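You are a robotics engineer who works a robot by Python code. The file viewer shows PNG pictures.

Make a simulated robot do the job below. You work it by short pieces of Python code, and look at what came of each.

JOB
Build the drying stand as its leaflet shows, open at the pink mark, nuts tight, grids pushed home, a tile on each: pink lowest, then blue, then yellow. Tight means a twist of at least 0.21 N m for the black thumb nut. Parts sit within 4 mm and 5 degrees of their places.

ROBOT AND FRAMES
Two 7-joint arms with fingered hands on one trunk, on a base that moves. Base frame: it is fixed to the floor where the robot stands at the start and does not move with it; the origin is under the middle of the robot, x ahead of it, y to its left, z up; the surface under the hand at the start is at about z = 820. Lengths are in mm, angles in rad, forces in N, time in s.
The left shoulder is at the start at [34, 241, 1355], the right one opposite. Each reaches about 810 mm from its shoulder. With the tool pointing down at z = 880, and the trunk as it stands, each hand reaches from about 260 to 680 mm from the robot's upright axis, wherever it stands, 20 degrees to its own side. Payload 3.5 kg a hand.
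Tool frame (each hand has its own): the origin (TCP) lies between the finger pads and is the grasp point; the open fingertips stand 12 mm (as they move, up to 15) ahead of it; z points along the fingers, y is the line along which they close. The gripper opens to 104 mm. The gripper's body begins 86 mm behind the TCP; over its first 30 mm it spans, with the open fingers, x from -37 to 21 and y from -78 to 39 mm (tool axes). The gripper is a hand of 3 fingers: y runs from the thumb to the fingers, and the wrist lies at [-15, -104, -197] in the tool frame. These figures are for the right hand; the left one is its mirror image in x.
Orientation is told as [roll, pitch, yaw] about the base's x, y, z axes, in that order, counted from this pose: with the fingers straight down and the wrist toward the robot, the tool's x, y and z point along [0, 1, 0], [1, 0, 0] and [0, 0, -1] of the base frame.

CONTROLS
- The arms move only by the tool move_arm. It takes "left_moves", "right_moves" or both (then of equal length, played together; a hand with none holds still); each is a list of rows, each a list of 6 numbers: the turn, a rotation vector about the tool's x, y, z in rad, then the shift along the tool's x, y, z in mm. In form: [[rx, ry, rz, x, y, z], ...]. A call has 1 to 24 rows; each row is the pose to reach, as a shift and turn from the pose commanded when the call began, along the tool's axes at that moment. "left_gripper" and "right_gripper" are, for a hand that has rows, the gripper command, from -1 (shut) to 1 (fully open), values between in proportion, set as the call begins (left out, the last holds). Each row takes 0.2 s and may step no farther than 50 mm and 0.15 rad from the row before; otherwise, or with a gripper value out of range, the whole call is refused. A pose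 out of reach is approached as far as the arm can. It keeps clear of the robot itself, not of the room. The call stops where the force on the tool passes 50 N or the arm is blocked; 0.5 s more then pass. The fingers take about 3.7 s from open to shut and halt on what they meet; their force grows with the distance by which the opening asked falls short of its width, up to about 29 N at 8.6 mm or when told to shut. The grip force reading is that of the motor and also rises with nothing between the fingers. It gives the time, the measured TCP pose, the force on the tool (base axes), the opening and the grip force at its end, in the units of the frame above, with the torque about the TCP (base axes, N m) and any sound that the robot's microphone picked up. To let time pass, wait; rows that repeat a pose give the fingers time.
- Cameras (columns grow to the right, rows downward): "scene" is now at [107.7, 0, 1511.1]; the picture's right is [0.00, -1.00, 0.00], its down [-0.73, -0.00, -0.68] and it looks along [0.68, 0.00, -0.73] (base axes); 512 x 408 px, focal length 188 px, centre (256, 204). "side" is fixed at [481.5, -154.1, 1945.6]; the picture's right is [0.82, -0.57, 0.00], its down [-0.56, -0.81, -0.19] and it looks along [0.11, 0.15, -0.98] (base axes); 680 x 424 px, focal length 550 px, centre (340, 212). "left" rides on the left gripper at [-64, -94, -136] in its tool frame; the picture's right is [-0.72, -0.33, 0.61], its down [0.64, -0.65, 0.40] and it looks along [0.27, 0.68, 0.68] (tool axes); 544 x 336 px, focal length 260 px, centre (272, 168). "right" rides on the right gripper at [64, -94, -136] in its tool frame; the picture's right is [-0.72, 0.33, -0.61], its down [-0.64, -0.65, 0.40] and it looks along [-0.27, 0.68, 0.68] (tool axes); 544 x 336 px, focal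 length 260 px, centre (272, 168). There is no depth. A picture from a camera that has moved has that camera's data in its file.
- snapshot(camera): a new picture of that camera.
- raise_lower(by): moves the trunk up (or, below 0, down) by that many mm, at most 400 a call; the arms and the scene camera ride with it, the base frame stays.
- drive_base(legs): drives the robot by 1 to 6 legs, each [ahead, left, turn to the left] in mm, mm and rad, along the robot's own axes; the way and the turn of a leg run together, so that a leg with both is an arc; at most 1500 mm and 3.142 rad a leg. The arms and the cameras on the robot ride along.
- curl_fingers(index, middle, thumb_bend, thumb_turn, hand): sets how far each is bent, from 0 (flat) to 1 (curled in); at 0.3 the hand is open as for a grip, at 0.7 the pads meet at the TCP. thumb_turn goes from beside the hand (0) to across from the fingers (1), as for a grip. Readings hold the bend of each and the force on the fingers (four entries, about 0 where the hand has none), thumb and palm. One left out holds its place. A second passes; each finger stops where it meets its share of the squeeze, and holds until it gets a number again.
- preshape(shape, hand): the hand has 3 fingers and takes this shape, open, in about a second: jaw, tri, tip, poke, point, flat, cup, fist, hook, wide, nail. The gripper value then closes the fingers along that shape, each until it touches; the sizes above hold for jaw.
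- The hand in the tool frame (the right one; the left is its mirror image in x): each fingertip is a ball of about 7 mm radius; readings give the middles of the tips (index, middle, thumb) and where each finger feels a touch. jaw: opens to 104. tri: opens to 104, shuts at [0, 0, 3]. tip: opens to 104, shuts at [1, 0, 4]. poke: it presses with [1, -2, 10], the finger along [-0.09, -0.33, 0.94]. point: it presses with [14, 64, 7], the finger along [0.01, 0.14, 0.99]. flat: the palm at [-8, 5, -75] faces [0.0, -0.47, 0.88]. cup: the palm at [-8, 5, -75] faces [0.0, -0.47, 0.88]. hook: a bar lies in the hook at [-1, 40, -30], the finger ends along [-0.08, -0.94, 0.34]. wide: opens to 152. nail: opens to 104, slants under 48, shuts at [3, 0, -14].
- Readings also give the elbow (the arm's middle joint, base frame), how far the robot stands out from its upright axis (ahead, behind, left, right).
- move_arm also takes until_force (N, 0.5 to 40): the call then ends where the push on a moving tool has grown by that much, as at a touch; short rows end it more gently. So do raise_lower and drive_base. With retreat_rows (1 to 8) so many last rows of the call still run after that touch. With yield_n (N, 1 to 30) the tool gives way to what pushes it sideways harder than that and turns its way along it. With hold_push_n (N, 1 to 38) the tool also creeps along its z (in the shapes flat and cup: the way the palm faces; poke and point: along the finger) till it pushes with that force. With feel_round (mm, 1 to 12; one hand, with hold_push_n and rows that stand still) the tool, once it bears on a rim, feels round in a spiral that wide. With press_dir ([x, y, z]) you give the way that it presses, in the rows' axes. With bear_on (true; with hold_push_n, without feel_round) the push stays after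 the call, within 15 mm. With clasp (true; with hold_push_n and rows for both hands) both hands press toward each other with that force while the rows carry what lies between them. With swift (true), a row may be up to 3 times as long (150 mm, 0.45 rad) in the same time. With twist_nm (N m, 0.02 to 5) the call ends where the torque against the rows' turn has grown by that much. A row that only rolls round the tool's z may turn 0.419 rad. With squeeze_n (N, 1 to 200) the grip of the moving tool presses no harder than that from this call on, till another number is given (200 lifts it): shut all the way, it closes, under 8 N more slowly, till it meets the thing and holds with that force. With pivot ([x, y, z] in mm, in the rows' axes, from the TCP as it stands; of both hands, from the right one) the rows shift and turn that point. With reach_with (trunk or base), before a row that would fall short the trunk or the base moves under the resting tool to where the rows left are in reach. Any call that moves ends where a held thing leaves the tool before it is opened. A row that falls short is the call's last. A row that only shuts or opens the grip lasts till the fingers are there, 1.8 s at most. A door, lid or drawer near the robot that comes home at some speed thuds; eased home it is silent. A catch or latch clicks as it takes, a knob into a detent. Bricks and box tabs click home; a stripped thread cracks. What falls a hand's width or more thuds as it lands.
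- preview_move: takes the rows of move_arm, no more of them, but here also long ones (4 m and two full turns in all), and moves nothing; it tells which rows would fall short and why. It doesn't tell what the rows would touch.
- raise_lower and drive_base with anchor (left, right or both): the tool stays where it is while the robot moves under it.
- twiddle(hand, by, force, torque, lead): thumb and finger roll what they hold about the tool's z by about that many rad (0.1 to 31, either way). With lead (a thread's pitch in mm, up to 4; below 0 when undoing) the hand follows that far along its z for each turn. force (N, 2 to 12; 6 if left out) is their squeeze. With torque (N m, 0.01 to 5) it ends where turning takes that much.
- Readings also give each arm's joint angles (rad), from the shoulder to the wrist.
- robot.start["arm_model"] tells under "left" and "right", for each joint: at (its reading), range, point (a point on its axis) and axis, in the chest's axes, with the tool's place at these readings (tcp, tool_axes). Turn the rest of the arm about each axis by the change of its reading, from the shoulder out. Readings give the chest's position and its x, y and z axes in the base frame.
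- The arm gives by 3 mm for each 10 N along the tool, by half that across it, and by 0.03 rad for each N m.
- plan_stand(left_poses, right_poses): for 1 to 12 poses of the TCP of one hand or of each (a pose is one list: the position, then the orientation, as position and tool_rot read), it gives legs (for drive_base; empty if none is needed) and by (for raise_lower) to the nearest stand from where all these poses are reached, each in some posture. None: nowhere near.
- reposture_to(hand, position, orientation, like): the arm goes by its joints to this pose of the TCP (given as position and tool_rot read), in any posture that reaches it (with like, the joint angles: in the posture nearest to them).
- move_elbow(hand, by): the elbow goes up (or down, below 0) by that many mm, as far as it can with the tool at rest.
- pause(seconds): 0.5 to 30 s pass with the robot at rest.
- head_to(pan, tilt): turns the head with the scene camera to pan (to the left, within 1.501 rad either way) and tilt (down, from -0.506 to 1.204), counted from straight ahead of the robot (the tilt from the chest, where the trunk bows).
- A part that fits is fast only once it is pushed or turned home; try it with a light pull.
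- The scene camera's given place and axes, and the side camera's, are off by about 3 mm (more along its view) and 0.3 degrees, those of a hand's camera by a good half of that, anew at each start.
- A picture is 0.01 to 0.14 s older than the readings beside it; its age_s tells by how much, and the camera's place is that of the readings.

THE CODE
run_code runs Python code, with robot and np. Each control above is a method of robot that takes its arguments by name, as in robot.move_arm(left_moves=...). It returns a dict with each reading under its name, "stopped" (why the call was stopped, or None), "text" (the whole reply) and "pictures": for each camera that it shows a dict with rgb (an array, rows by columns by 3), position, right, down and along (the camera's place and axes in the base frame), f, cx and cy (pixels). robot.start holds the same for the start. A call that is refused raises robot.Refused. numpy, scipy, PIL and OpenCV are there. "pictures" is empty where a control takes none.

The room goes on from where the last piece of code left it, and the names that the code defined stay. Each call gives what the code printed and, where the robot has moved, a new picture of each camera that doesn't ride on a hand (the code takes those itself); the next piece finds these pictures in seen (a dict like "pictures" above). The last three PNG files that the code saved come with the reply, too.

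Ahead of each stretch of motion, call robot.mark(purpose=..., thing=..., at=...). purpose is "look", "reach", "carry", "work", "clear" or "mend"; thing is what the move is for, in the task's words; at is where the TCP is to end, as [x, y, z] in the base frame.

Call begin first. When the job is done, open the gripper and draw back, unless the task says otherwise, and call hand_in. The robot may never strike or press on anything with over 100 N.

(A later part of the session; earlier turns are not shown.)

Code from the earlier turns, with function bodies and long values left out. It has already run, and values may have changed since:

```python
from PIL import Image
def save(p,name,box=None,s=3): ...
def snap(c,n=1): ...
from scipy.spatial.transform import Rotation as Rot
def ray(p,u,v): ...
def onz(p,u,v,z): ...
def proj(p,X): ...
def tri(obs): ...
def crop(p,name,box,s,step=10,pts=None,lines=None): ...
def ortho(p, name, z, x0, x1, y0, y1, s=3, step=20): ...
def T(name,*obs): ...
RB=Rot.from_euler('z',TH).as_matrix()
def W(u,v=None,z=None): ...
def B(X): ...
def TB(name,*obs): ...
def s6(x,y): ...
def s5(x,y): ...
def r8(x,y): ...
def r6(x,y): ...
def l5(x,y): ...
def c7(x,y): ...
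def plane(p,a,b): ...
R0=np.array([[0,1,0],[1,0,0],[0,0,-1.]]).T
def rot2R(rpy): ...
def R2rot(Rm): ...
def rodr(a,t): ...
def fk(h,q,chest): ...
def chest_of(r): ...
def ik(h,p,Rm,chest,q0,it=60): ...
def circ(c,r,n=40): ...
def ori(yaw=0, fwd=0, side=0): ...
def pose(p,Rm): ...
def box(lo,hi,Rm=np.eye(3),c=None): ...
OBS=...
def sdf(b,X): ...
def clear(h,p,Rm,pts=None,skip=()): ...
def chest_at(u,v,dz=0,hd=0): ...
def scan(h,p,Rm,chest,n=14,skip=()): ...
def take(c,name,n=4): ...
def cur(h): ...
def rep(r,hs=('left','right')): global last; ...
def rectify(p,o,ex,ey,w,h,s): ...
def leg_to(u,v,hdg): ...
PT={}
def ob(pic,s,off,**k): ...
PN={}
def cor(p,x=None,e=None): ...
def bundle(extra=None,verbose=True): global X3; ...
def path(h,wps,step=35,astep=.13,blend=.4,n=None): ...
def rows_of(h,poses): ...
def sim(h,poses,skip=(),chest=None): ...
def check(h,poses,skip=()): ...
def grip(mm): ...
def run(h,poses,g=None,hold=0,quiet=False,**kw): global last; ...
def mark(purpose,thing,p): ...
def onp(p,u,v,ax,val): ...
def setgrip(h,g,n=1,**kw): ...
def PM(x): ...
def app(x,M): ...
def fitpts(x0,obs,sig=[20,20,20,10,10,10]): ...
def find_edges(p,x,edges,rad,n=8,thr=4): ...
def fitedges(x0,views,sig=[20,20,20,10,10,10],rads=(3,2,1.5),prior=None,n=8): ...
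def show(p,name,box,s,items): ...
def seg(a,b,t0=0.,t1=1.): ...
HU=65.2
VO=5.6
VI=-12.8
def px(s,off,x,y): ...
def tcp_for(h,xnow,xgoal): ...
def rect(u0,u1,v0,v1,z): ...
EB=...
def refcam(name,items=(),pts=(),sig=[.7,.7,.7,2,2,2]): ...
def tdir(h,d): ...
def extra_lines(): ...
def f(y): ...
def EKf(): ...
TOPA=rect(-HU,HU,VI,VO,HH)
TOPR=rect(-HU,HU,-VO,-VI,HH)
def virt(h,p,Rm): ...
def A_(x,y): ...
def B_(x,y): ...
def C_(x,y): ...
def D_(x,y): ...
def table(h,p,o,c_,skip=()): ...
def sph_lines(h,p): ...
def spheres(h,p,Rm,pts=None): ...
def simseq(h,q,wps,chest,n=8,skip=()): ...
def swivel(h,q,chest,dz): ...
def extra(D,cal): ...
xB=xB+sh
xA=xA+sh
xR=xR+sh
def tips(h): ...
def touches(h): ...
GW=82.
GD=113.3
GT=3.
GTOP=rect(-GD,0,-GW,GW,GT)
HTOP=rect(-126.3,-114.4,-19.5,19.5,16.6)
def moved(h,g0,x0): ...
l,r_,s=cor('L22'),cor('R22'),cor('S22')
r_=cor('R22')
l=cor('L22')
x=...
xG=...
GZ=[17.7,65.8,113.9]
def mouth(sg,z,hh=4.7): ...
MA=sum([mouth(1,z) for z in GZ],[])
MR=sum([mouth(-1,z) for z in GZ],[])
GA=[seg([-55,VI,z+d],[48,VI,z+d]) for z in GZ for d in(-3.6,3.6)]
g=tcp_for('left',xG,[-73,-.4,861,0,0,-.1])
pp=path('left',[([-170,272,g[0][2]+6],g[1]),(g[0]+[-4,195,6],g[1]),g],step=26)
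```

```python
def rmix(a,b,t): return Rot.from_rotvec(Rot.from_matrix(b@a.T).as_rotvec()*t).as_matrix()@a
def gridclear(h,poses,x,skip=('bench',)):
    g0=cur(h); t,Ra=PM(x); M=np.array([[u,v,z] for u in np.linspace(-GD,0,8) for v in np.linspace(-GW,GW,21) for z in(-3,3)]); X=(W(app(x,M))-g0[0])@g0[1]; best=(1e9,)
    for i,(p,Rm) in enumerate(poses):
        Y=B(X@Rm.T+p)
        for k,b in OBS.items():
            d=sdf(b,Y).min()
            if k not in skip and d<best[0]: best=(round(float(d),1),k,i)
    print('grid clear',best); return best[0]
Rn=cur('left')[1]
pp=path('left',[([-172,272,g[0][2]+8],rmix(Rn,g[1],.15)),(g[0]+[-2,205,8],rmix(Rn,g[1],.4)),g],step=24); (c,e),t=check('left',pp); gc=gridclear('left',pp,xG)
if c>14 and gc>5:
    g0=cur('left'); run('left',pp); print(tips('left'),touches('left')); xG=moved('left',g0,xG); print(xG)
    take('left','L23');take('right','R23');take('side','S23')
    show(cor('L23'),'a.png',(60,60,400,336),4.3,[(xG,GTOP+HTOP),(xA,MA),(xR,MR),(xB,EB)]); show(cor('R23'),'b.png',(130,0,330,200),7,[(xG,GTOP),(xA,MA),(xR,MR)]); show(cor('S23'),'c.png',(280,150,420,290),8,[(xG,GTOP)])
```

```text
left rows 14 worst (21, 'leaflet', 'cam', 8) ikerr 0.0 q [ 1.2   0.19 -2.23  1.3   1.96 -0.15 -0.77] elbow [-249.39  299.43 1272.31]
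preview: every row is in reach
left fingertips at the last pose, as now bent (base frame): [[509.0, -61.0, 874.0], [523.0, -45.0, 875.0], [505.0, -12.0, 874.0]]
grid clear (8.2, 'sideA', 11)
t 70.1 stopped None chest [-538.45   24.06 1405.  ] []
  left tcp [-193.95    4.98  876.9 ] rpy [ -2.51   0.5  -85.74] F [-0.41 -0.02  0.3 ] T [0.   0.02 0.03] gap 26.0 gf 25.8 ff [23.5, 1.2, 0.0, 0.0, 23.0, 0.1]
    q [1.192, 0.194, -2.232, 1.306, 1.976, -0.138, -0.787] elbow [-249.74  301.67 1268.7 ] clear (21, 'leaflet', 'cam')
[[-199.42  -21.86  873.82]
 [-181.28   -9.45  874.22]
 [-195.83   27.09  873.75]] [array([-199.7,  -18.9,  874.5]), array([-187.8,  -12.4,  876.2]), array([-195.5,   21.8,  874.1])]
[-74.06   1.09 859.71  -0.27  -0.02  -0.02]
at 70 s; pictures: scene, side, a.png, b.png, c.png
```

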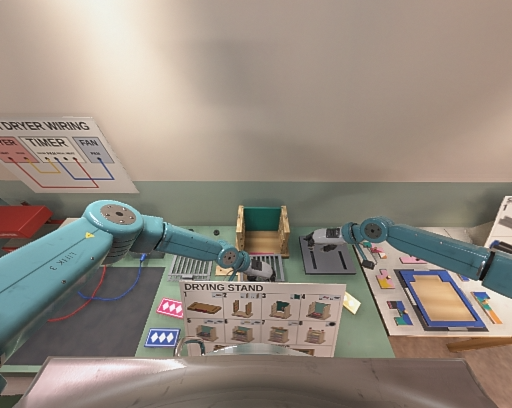

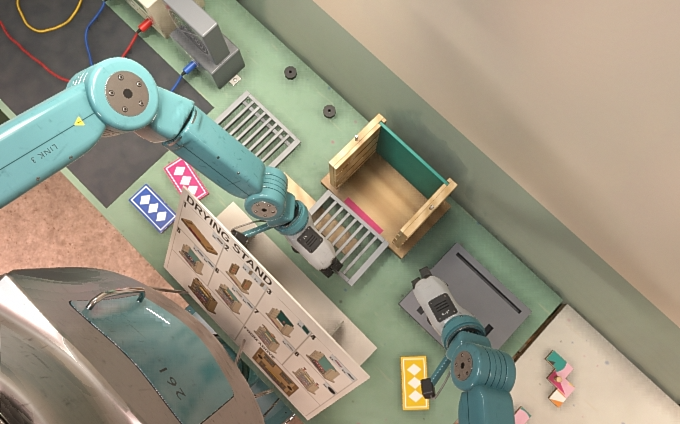

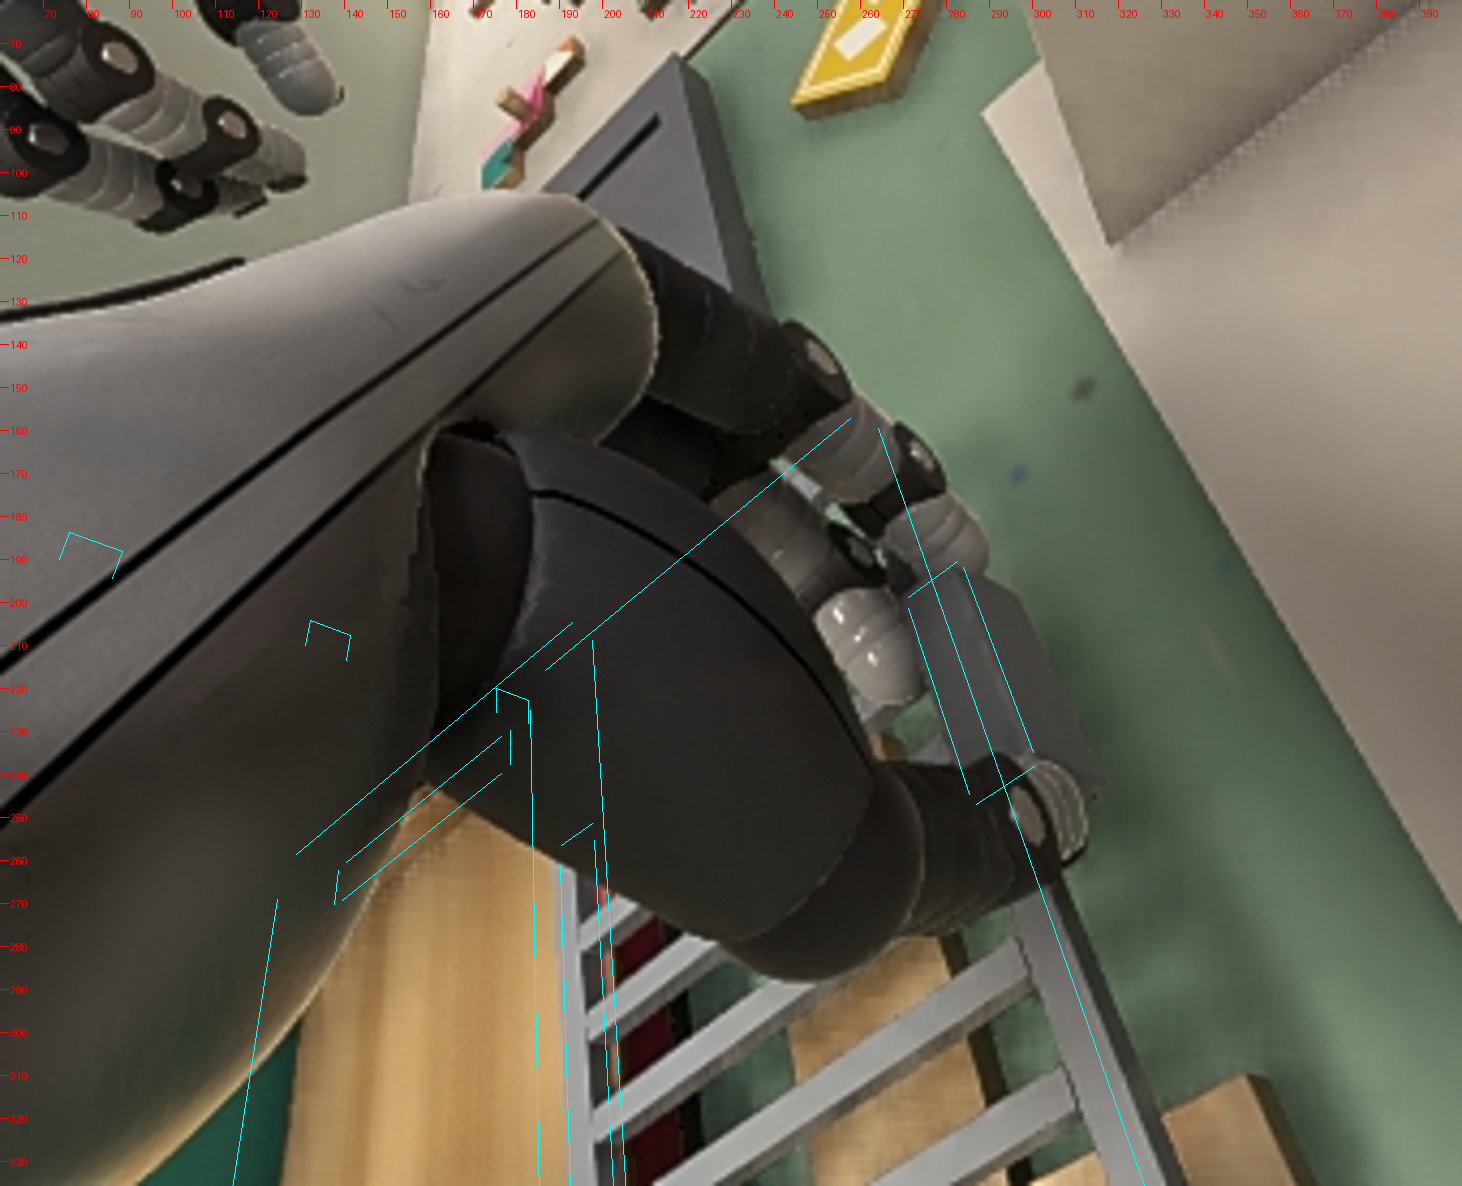

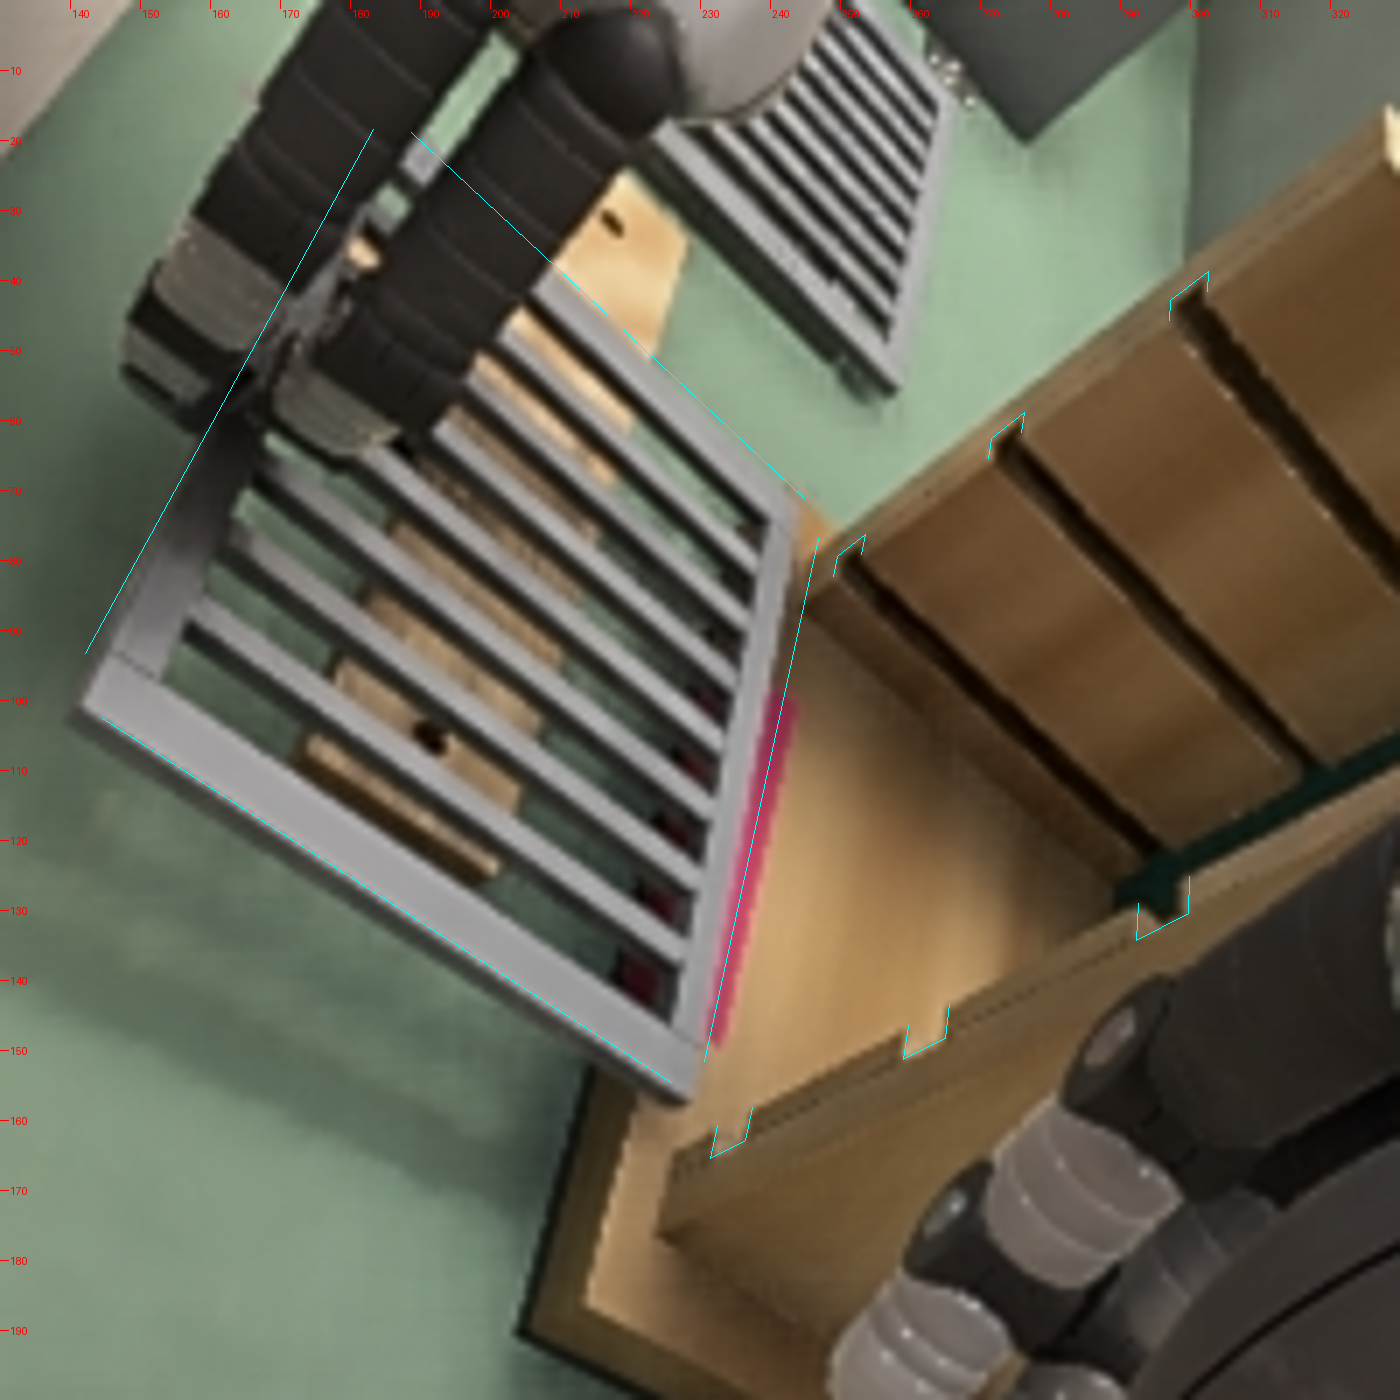

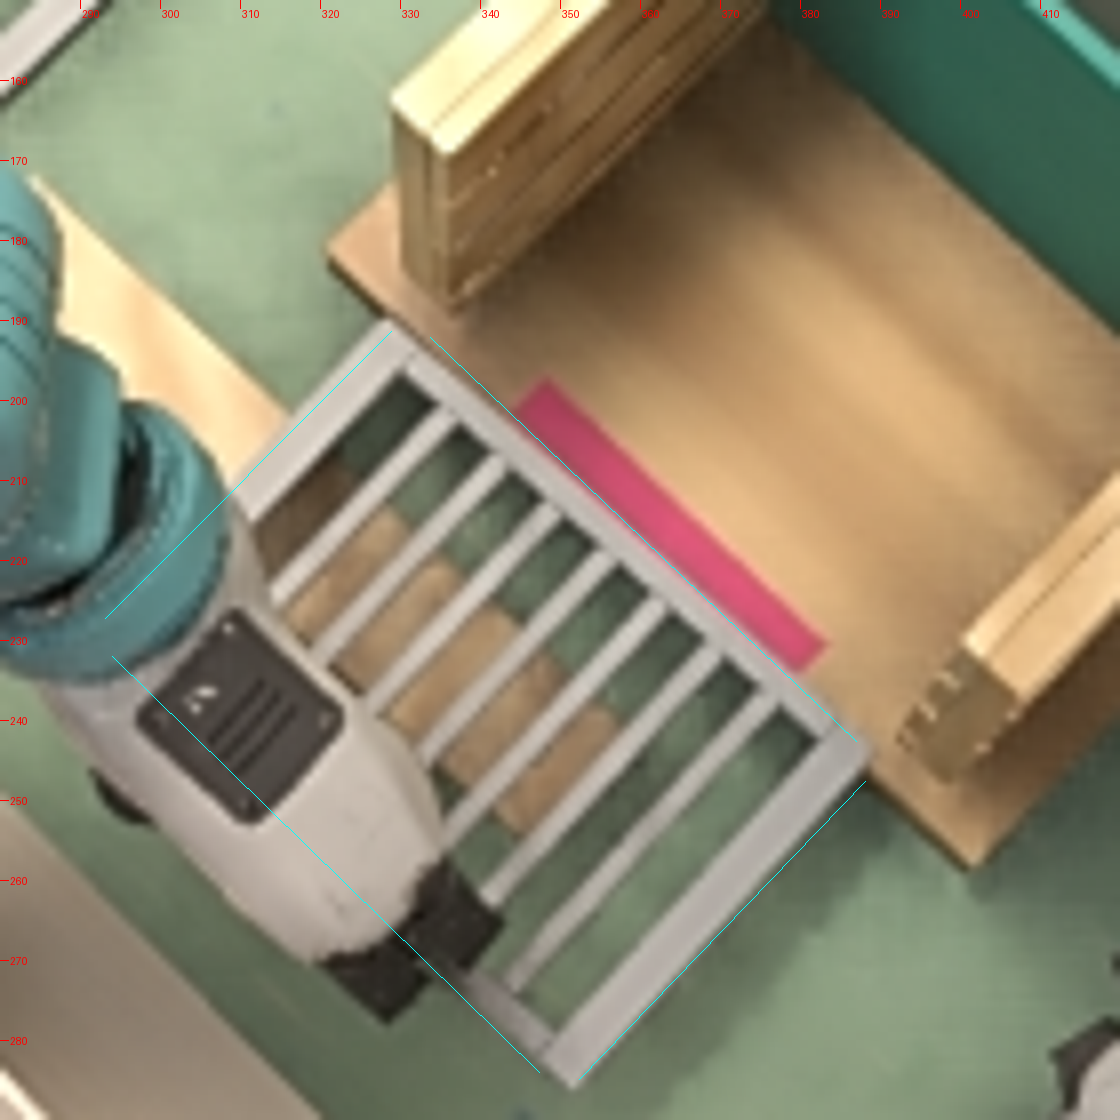

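```python
FRONT=[(xB,[seg(*EB[0],0,.15),seg(*EB[3],.9,1),seg([-59.4,-40,0],[-59.4,48,0])]),(xA,GA[1::2]+[seg([-HU,VO,30],[-HU,VO,150]),TOPA[0]]),(xR,[seg([-HU,-VI,25],[-HU,-VI,58]),seg([-HU,-VI,120],[-HU,-VI,155]),MR[2],MR[3],MR[5],MR[8]])]
refcam('R23',FRONT,[(X3['hL'],px(7,(130,0),612,224))]); r_=cor('R23'); s=cor('S23'); l=cor('L23')
x=fitpts(xG,[(r_,m,px(7,(130,0),*a)) for m,a in [([0,GW,GT],(799,493)),([0,-GW,GT],(695,1093)),([-GD,-GW,GT],(79,703))]]+[(s,m,px(8,(280,150),*a)) for m,a in [([0,GW,GT],(389,316)),([0,-GW,GT],(878,757)),([-GD,-GW,GT],(572,1089))]])
EGR=[GTOP[0],seg([0,-70,GT],[0,50,GT]),seg([-5,GW,GT],[-30,GW,GT]),seg([-GD,-GW+2,GT],[-GD,-62,GT]),seg([-103,-GW+12,GT],[-10,-GW+12,GT])]
EGS=[seg(*GTOP[0],0,.95),seg([0,-45,GT],[0,45,GT]),seg([-5,GW,GT],[-32,GW,GT])]
fitedges(x,[(r_,EGR[:4]),(s,EGS)],rads=(2,1.5,1.2))
xG=fitedges(x,[(r_,EGR[:4]),(s,EGS),(l,[seg([0,35,GT],[0,GW,GT]),seg([-GD,32,-GT],[-GD,55,-GT])])],rads=(2,1.5,1.2))
print(app(xG,[[0,GW,0],[0,-GW,0]]), 'walls',app(xA,[-HU,-5.6,17.7]),app(xR,[-HU,5.6,17.7]))
show(r_,'b.png',(130,0,330,200),6,[(xG,GTOP),(xA,MA),(xR,MR)]);show(s,'c.png',(280,150,420,290),7,[(xG,GTOP),(xB,EB)])
```

```text
cam R23 [ 1.83 -0.29  0.05  0.91 -4.48  0.05] n 112 rms 0.23
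pts fit [-75.95   4.7  857.58   0.04   2.62   2.32] sd [0.31 0.45 0.61 0.34 0.48 0.17] res [ 0.7  0.6  0.1  0.3 -0.1 -0.1 -0.8  0.8 -0.5 -0.7 -0.   0.5]
edge fit [-74.34   4.65 855.42  -0.08   2.57   1.8 ] sd [0.24 0.32 0.33 0.15 0.34 0.18] n 56 rms 0.23
edge fit [-74.57   4.91 855.6   -0.23   2.13   2.06] sd [0.21 0.28 0.31 0.14 0.27 0.11] n 64 rms 0.24
[[-77.52  86.85 855.33]
 [-71.62 -77.04 855.87]] walls [-63.67  84.55 860.61] [-63.98 -84.87 860.68]
at 70 s; pictures: b.png, c.png
```

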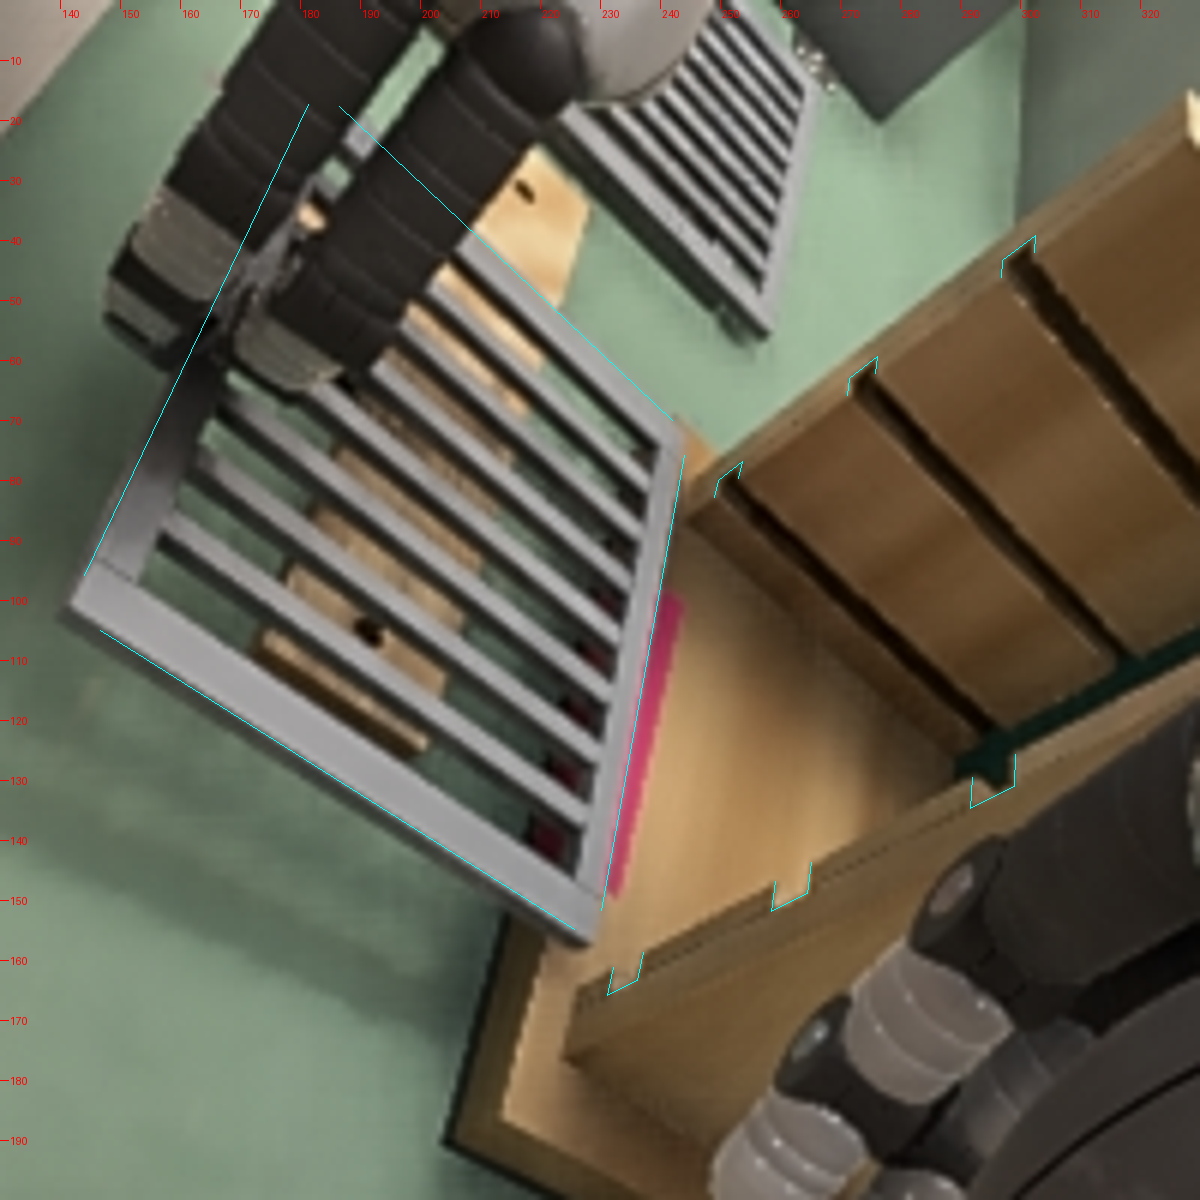

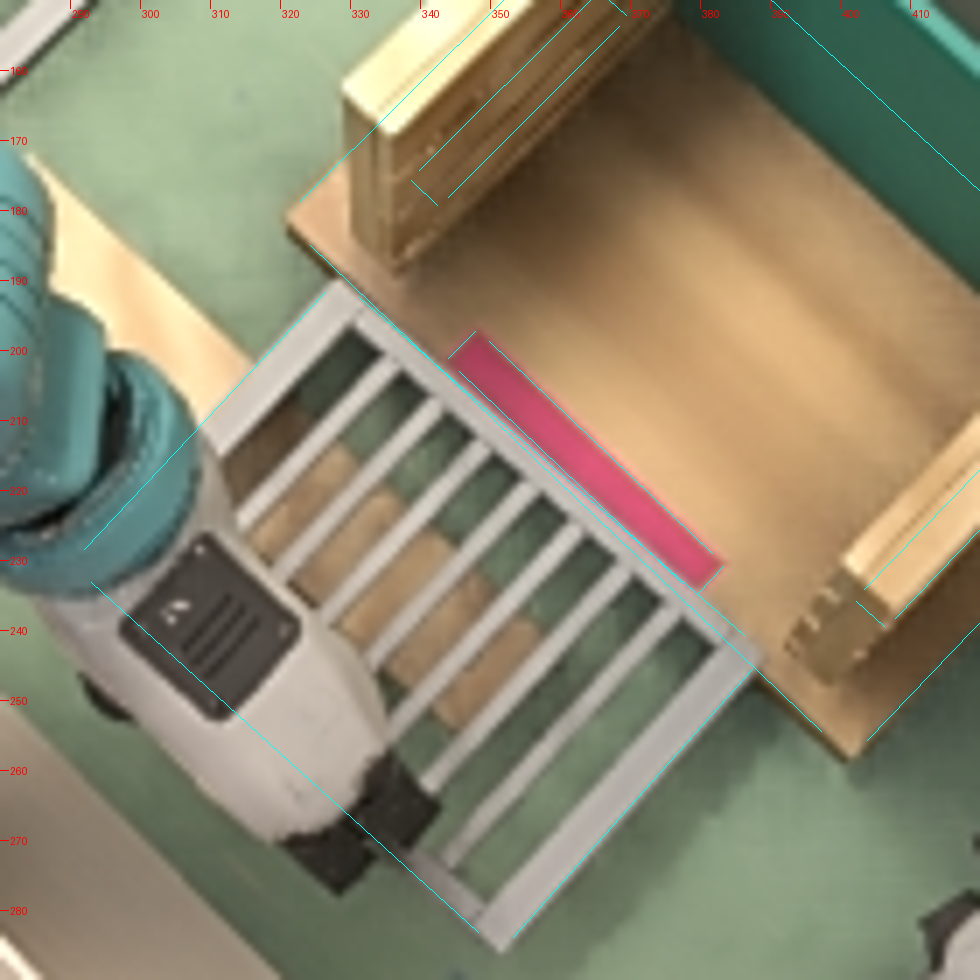

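```python
im=rectify(cor('L2'),[-10,380,838.8],[0,-1,0],[-1,0,0],185,145,8); Image.fromarray(im).save('a.png')
gray=im.astype(float).min(2)
def crossings(pr,th): 
    i=np.where((pr[:-1]-th)*(pr[1:]-th)<0)[0]; return (i+(th-pr[i])/(pr[i+1]-pr[i])+.5)/8
pr=gray[int(22*8):int(26*8)].mean(0); print(380-crossings(pr,135)-288.6)
pr=gray[int(85*8):int(100*8)].mean(0); print(380-crossings(pr,150)-288.6)
for vv in (225,243,262): 
    c=int((380-vv)*8); pr=gray[:,c-12:c+12].mean(1); print(-10-crossings(pr,170)+21.1,-10-crossings(pr,140)+21.1)
print(xA,xR)
```

```text
[ 57.88  51.4   39.85  33.28  21.69  15.34   3.55  -2.66 -14.21 -20.37 -32.26 -38.57 -50.16 -56.53 -70.29 -82.7  -88.01]
[ 39.39  33.53  21.8   15.52   3.81  -2.44 -14.35 -20.37 -32.35 -38.29 -50.34 -56.28 -70.27 -82.29]
[   1.07   -6.77  -20.67  -26.87 -106.35 -113.79 -125.4  -132.76] [  -7.15  -19.89  -27.31  -43.16  -46.75 -106.03 -114.03 -125.14 -133.  ]
[   8.98    1.25   -6.64  -20.35  -26.6  -106.08 -125.38 -132.75] [  -7.01  -19.87  -27.06  -40.32  -46.43 -105.75 -113.96 -125.08 -133.01]
[   1.72   -6.73  -24.58  -26.5  -106.06 -113.75 -125.54 -132.56] [  -7.04  -19.95  -27.08  -40.11  -46.57 -105.62 -114.01 -125.17 -132.83]
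[  1.57  89.55 842.88   0.09   0.03  -0.55] [  1.24 -90.17 842.96   0.26  -0.     0.19]
at 70 s; pictures: a.png
```

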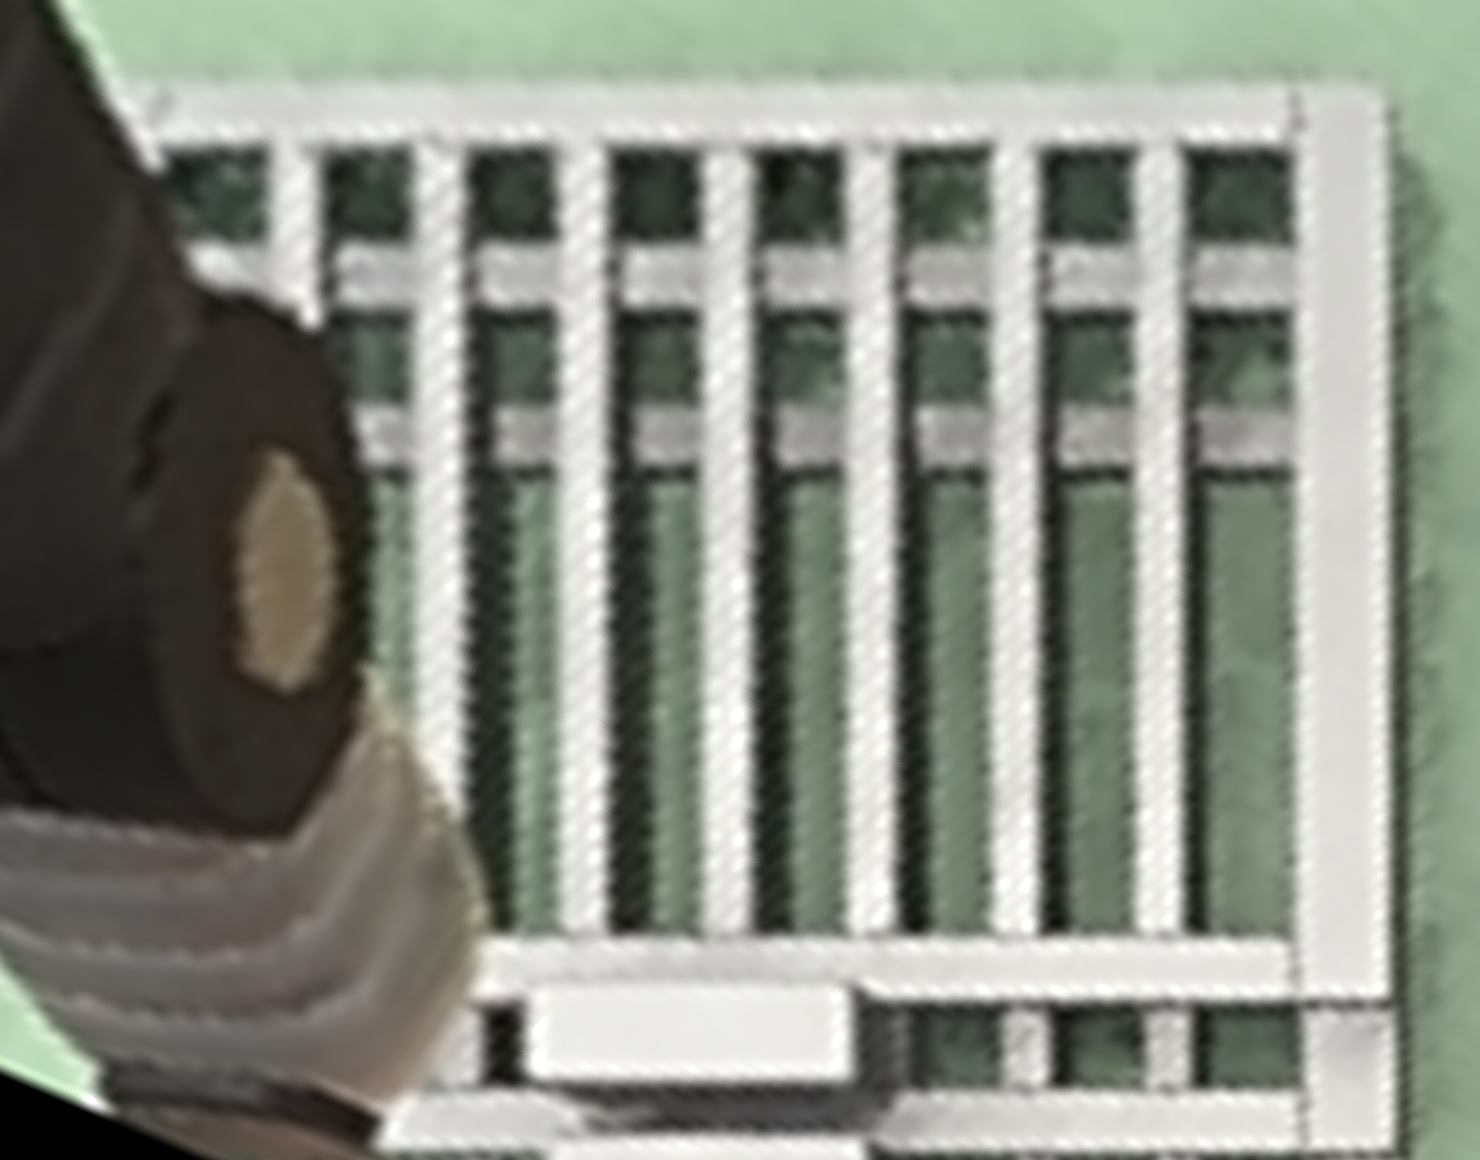

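```python
GW=82.8;GD=114.6; GTOP=rect(-GD,0,-GW,GW,GT); HTOP=rect(-127,-115,-19.5,19.5,16.6)
def bars(vs,u0,u1,sides=(-3,3)): return [seg([u0,v+d,GT],[u1,v+d,GT]) for v in vs for d in sides]
def inner(u,vs): return [seg([u,v-2.5,GT],[u,v+2.5,GT]) for v in vs]
# stand as it is now
refcam('S23',[(xB,[seg(*EB[0],0,.12),seg(*EB[3],.9,1),seg(*EB[2],.93,1),EB[13],EB[12],EB[14]])],sig=[.2,.2,.2,.3,.3,.3]); s=cor('S23')
PN['R23']=PN['R18'].copy()
refcam('R23',[(xB,[seg(*EB[0],0,.15),seg(*EB[3],.9,1),seg([-59.4,-40,0],[-59.4,48,0])])],[(X3['hL'],px(7,(130,0),612,224)),(X3['bFR'],px(7,(130,0),584,1306))],sig=[.5,.5,.5,1,1,1]); r_=cor('R23')
xA=fitedges(xA,[(s,TOPA),(r_,[seg([-HU,VO,30],[-HU,VO,150]),TOPA[0],TOPA[2]]+GA[1::2])],sig=[.5,.4,.3,1,.1,1],rads=(2,1.5))
xR=fitedges(xR,[(s,TOPR),(r_,[seg([-HU,-VI,25],[-HU,-VI,58]),seg([-HU,-VI,73],[-HU,-VI,105]),seg([-HU,-VI,120],[-HU,-VI,155])])],sig=[.5,.4,.3,1,.1,1],rads=(2,1.5))
EGR=[seg([-GD,-GW,GT],[0,-GW,GT],.05,.95),seg([-GD,-GW,-GT],[0,-GW,-GT],.05,.8),seg([0,-70,GT],[0,50,GT]),seg([-5,GW,GT],[-30,GW,GT]),seg([-GD,-GW+2,GT],[-GD,-62,GT]),seg([-103,-GW+12,GT],[-10,-GW+12,GT])]+bars([-54,-36],-95,-12)+bars([-18,0,18,36,54],-55,-12)+inner(-8,[-63,-45,-27])
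EGS=[seg(*GTOP[0],0,.95),seg([0,-45,GT],[0,45,GT]),seg([-5,GW,GT],[-32,GW,GT])]+bars([-54,-36,-18,0,18,36,54],-50,-12)+inner(-8,[-63,-9,63])
EGL=[seg([0,35,GT],[0,GW,GT]),seg([-GD,32,-GT],[-GD,55,-GT]),seg([-GD,32,GT],[-GD,55,GT])]+bars([54],-95,-55)
x1=fitedges(xG,[(r_,EGR)],rads=(2,1.5,1.2)); x2=fitedges(xG,[(r_,EGR),(s,EGS)],rads=(2,1.5,1.2))
spots=[B(onz(cor('S0'),*px(4,(120,150),*a),820.3)) for a in [(883,607),(902,560)]]
refcam('L23',[(xB,[seg([51.2,20,0],[51.2,60,0])])][:0],[(spots[0],px(4.3,(60,60),1083,389)),(spots[1],px(4.3,(60,60),1019,475)),(X3['tabR'],px(4.3,(60,60),1249,1075))]); l=cor('L23')
xG=fitedges(x2,[(r_,EGR),(s,EGS),(l,EGL)],rads=(2,1.5,1.2))
print(app(xG,[[0,GW,0],[0,-GW,0]]), 'walls',app(xA,[-HU,-5.6,17.7]),app(xR,[-HU,5.6,17.7]))
show(r_,'b.png',(130,0,330,200),6,[(xG,EGR),(xA,MA),(xR,MR)]);show(l,'a.png',(150,200,400,336),5,[(xG,EGL+HTOP),(xB,EB)])
```

```text
cam S23 [-0.02  0.01 -0.01 -0.03 -0.04  0.01] n 48 rms 0.12
cam R23 [ 0.14 -0.57  0.19  0.45  0.02 -0.24] n 24 rms 0.12
edge fit [  1.49  89.44 843.19   0.     0.04  -0.56] sd [0.25 0.34 0.15 0.14 0.08 0.29] n 77 rms 0.29
edge fit [  1.01 -90.36 842.98   0.07  -0.05   0.19] sd [0.26 0.37 0.29 0.15 0.09 0.27] n 55 rms 0.24
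edge fit [-73.1    7.11 853.25  -0.2    2.74   1.84] sd [0.41 0.57 0.43 0.12 0.26 0.19] n 171 rms 0.14
edge fit [-74.09   5.26 854.56  -0.46   3.32   2.1 ] sd [0.11 0.1  0.13 0.09 0.16 0.09] n 331 rms 0.16
cam L23 [-0.15  0.17  1.4  -0.22  0.76  1.67] n 0 rms 0.52
edge fit [-74.11   5.16 854.57  -0.37   3.55   2.14] sd [0.08 0.09 0.12 0.07 0.12 0.07] n 351 rms 0.19
[[-77.21  87.9  854.13]
 [-71.01 -77.58 855.  ]] walls [-63.75  84.48 860.94] [-64.22 -85.   860.63]
at 70 s; pictures: b.png, a.png
```

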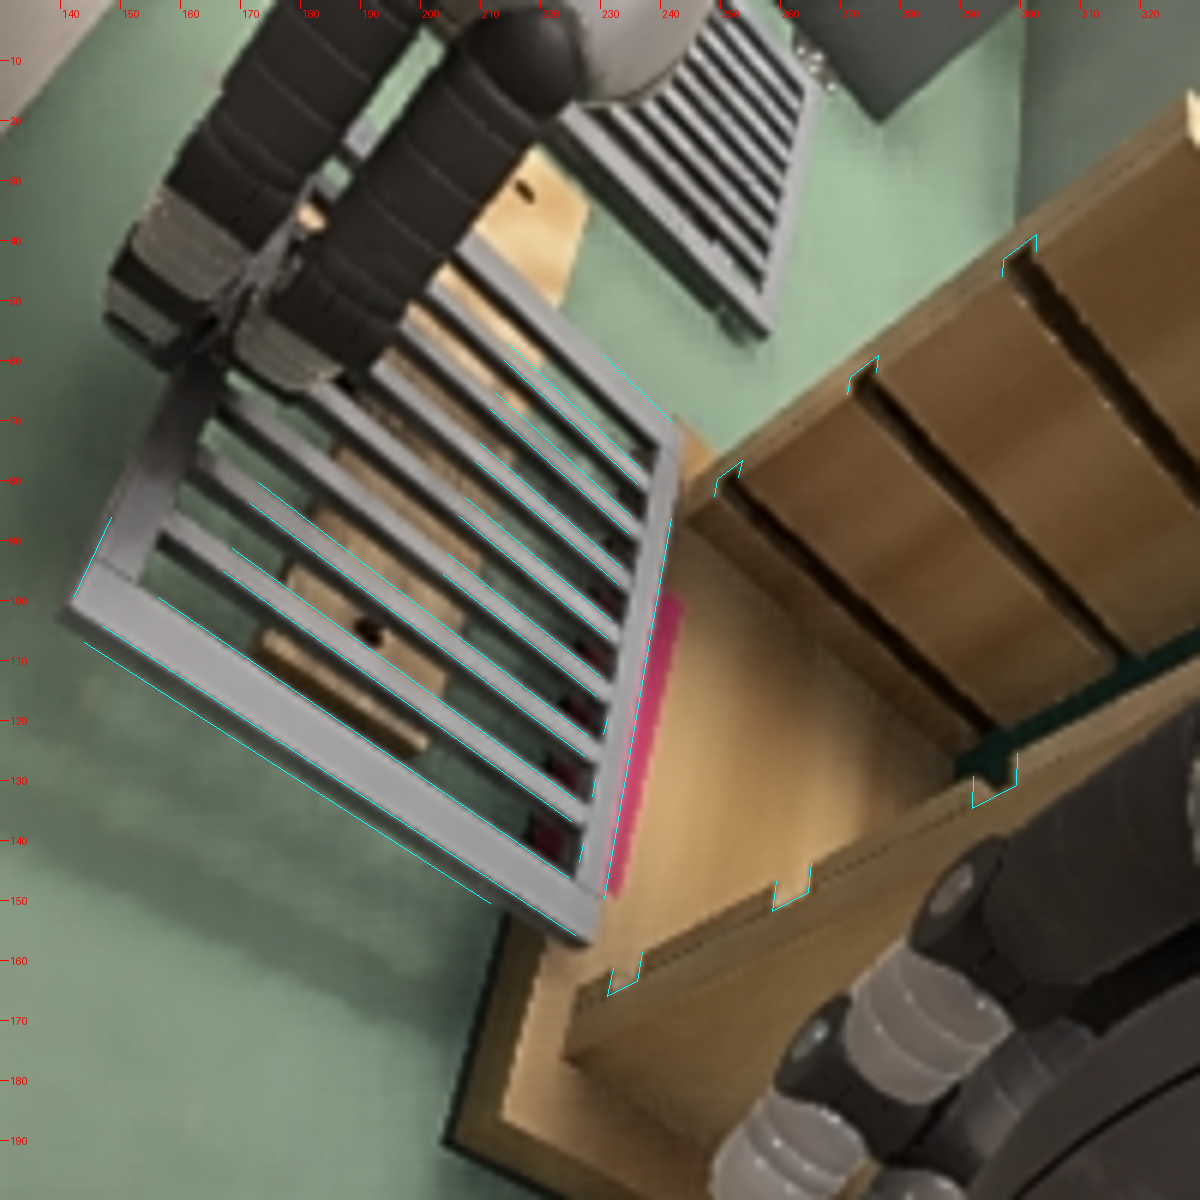

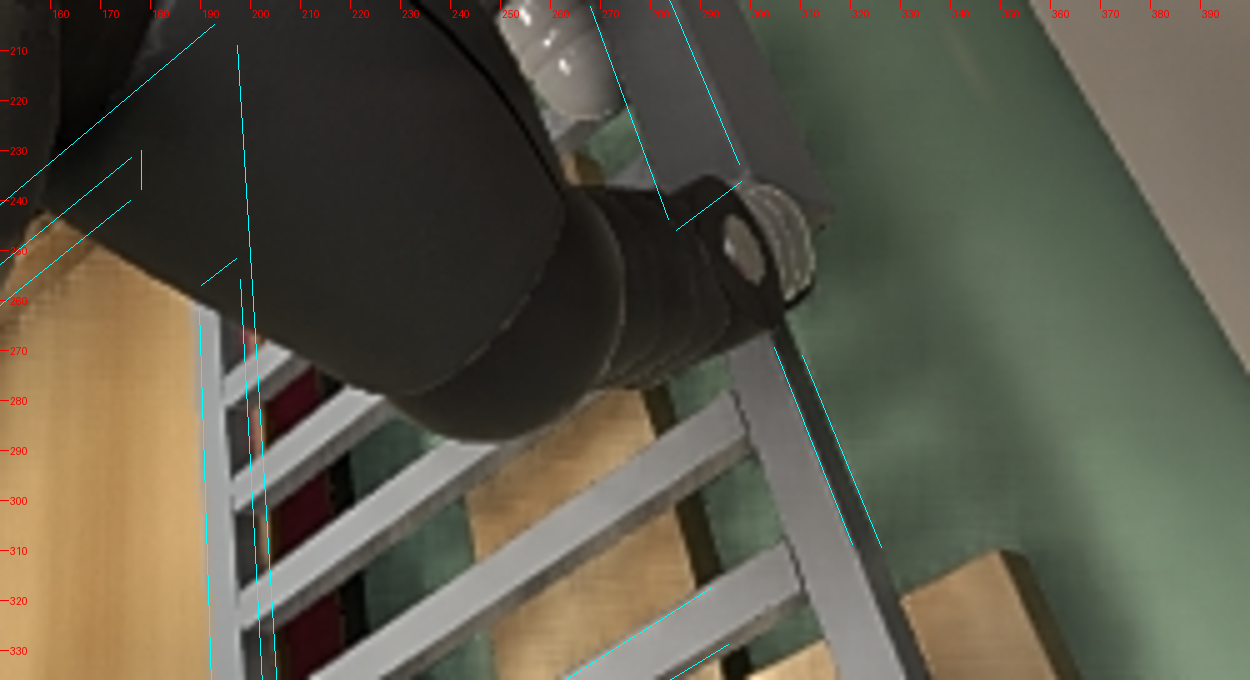

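```python
xG=(xG+x2)/2
def ins(us,z,lift=.7,v=-.35): 
    return [(W(a[0]),a[1]) for a in [tcp_for('left',xG,[u,v,z+(lift if u<-55 else lift*.3),0,0,-.15]) for u in us]]
pp=ins([-72,-68.5,-64.5,-60,-55,-50,-42,-34,-26,-18,-10,-2,6,12],860.7); (c,e),t=check('left',pp)
if c>10:
    mark('work','lowest grid',B(pp[-1][0]))
    g0=cur('left'); run('left',pp,until_force=5); print(touches('left')); x=moved('left',g0,xG); print(x)
    take('left','L24');take('right','R24');take('side','S24')
    show(cor('R24'),'b.png',(130,0,350,200),6,[(x,GTOP),(xA,MA),(xR,MR)])
```

```text
left rows 14 worst (6, 'sideA', 'flange', 13) ikerr 0.0 q [ 1.02  0.12 -1.83  0.86  2.09 -0.51 -1.28] elbow [-269.11  274.9  1233.32]
preview: every row is in reach
left fingertips at the last pose, as now bent (base frame): [[592.0, -45.0, 872.0], [607.0, -30.0, 874.0], [588.0, 3.0, 873.0]]
at 70 s; pictures: scene, side
```

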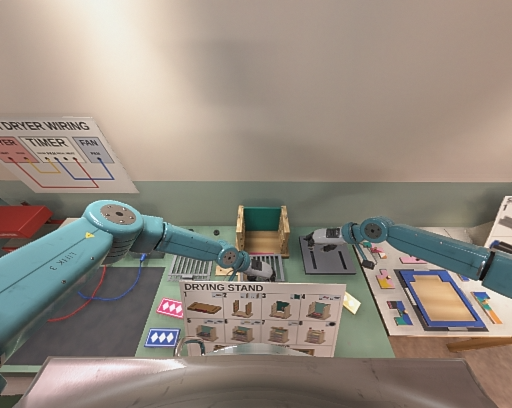

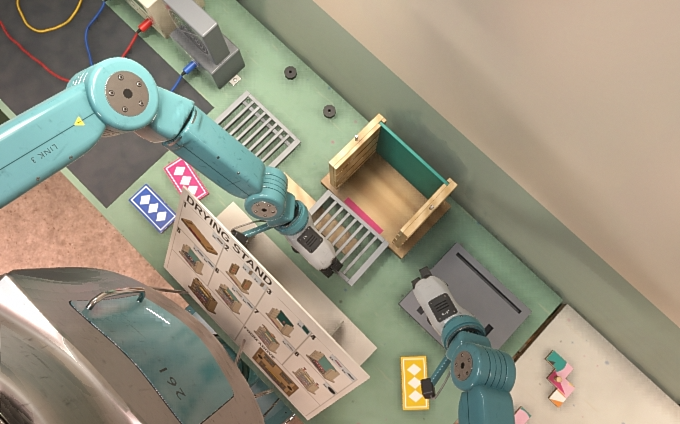

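```python
pp=pp[:-2]; (c,e)=sim('left',pp)
if c>10:
    mark('work','lowest grid',B(pp[-1][0]))
    g0=cur('left'); run('left',pp,until_force=5); print(tips('left'),touches('left')); x=moved('left',g0,xG); print(x)
    take('left','L24');take('right','R24');take('side','S24')
    show(cor('R24'),'b.png',(130,0,350,200),6,[(x,GTOP),(xA,MA),(xR,MR)])
```

```text
left rows 12 worst (20, 'sideA', 'flange', 11) ikerr 0.0 q [ 1.04  0.16 -1.89  0.96  2.06 -0.44 -1.2 ] elbow [-267.02  285.84 1237.44]
t 73.5 stopped None chest [-538.31   23.73 1405.  ] []
  left tcp [-123.07    3.52  876.3 ] rpy [ -1.9   -3.1  -88.08] F [ 0.16 -0.75 -1.  ] T [-0.01  0.05 -0.02] gap 26.0 gf 25.8 ff [24.2, 1.3, 0.1, 0.0, 23.6, 0.0]
    q [1.035, 0.161, -1.878, 0.965, 2.028, -0.445, -1.173] elbow [-266.39  287.14 1237.2 ] clear (21, 'sideA', 'flange')
[[-129.35  -23.05  872.53]
 [-110.82  -11.36  874.25]
 [-123.9    25.72  873.31]] [array([-129.5,  -20. ,  872.1]), array([-117.1,  -13.8,  875.4]), array([-123.9,   20.8,  872.9])]
[ -2.11  -0.67 861.7    0.24  -0.26  -0.08]
at 74 s; pictures: scene, side, b.png
```

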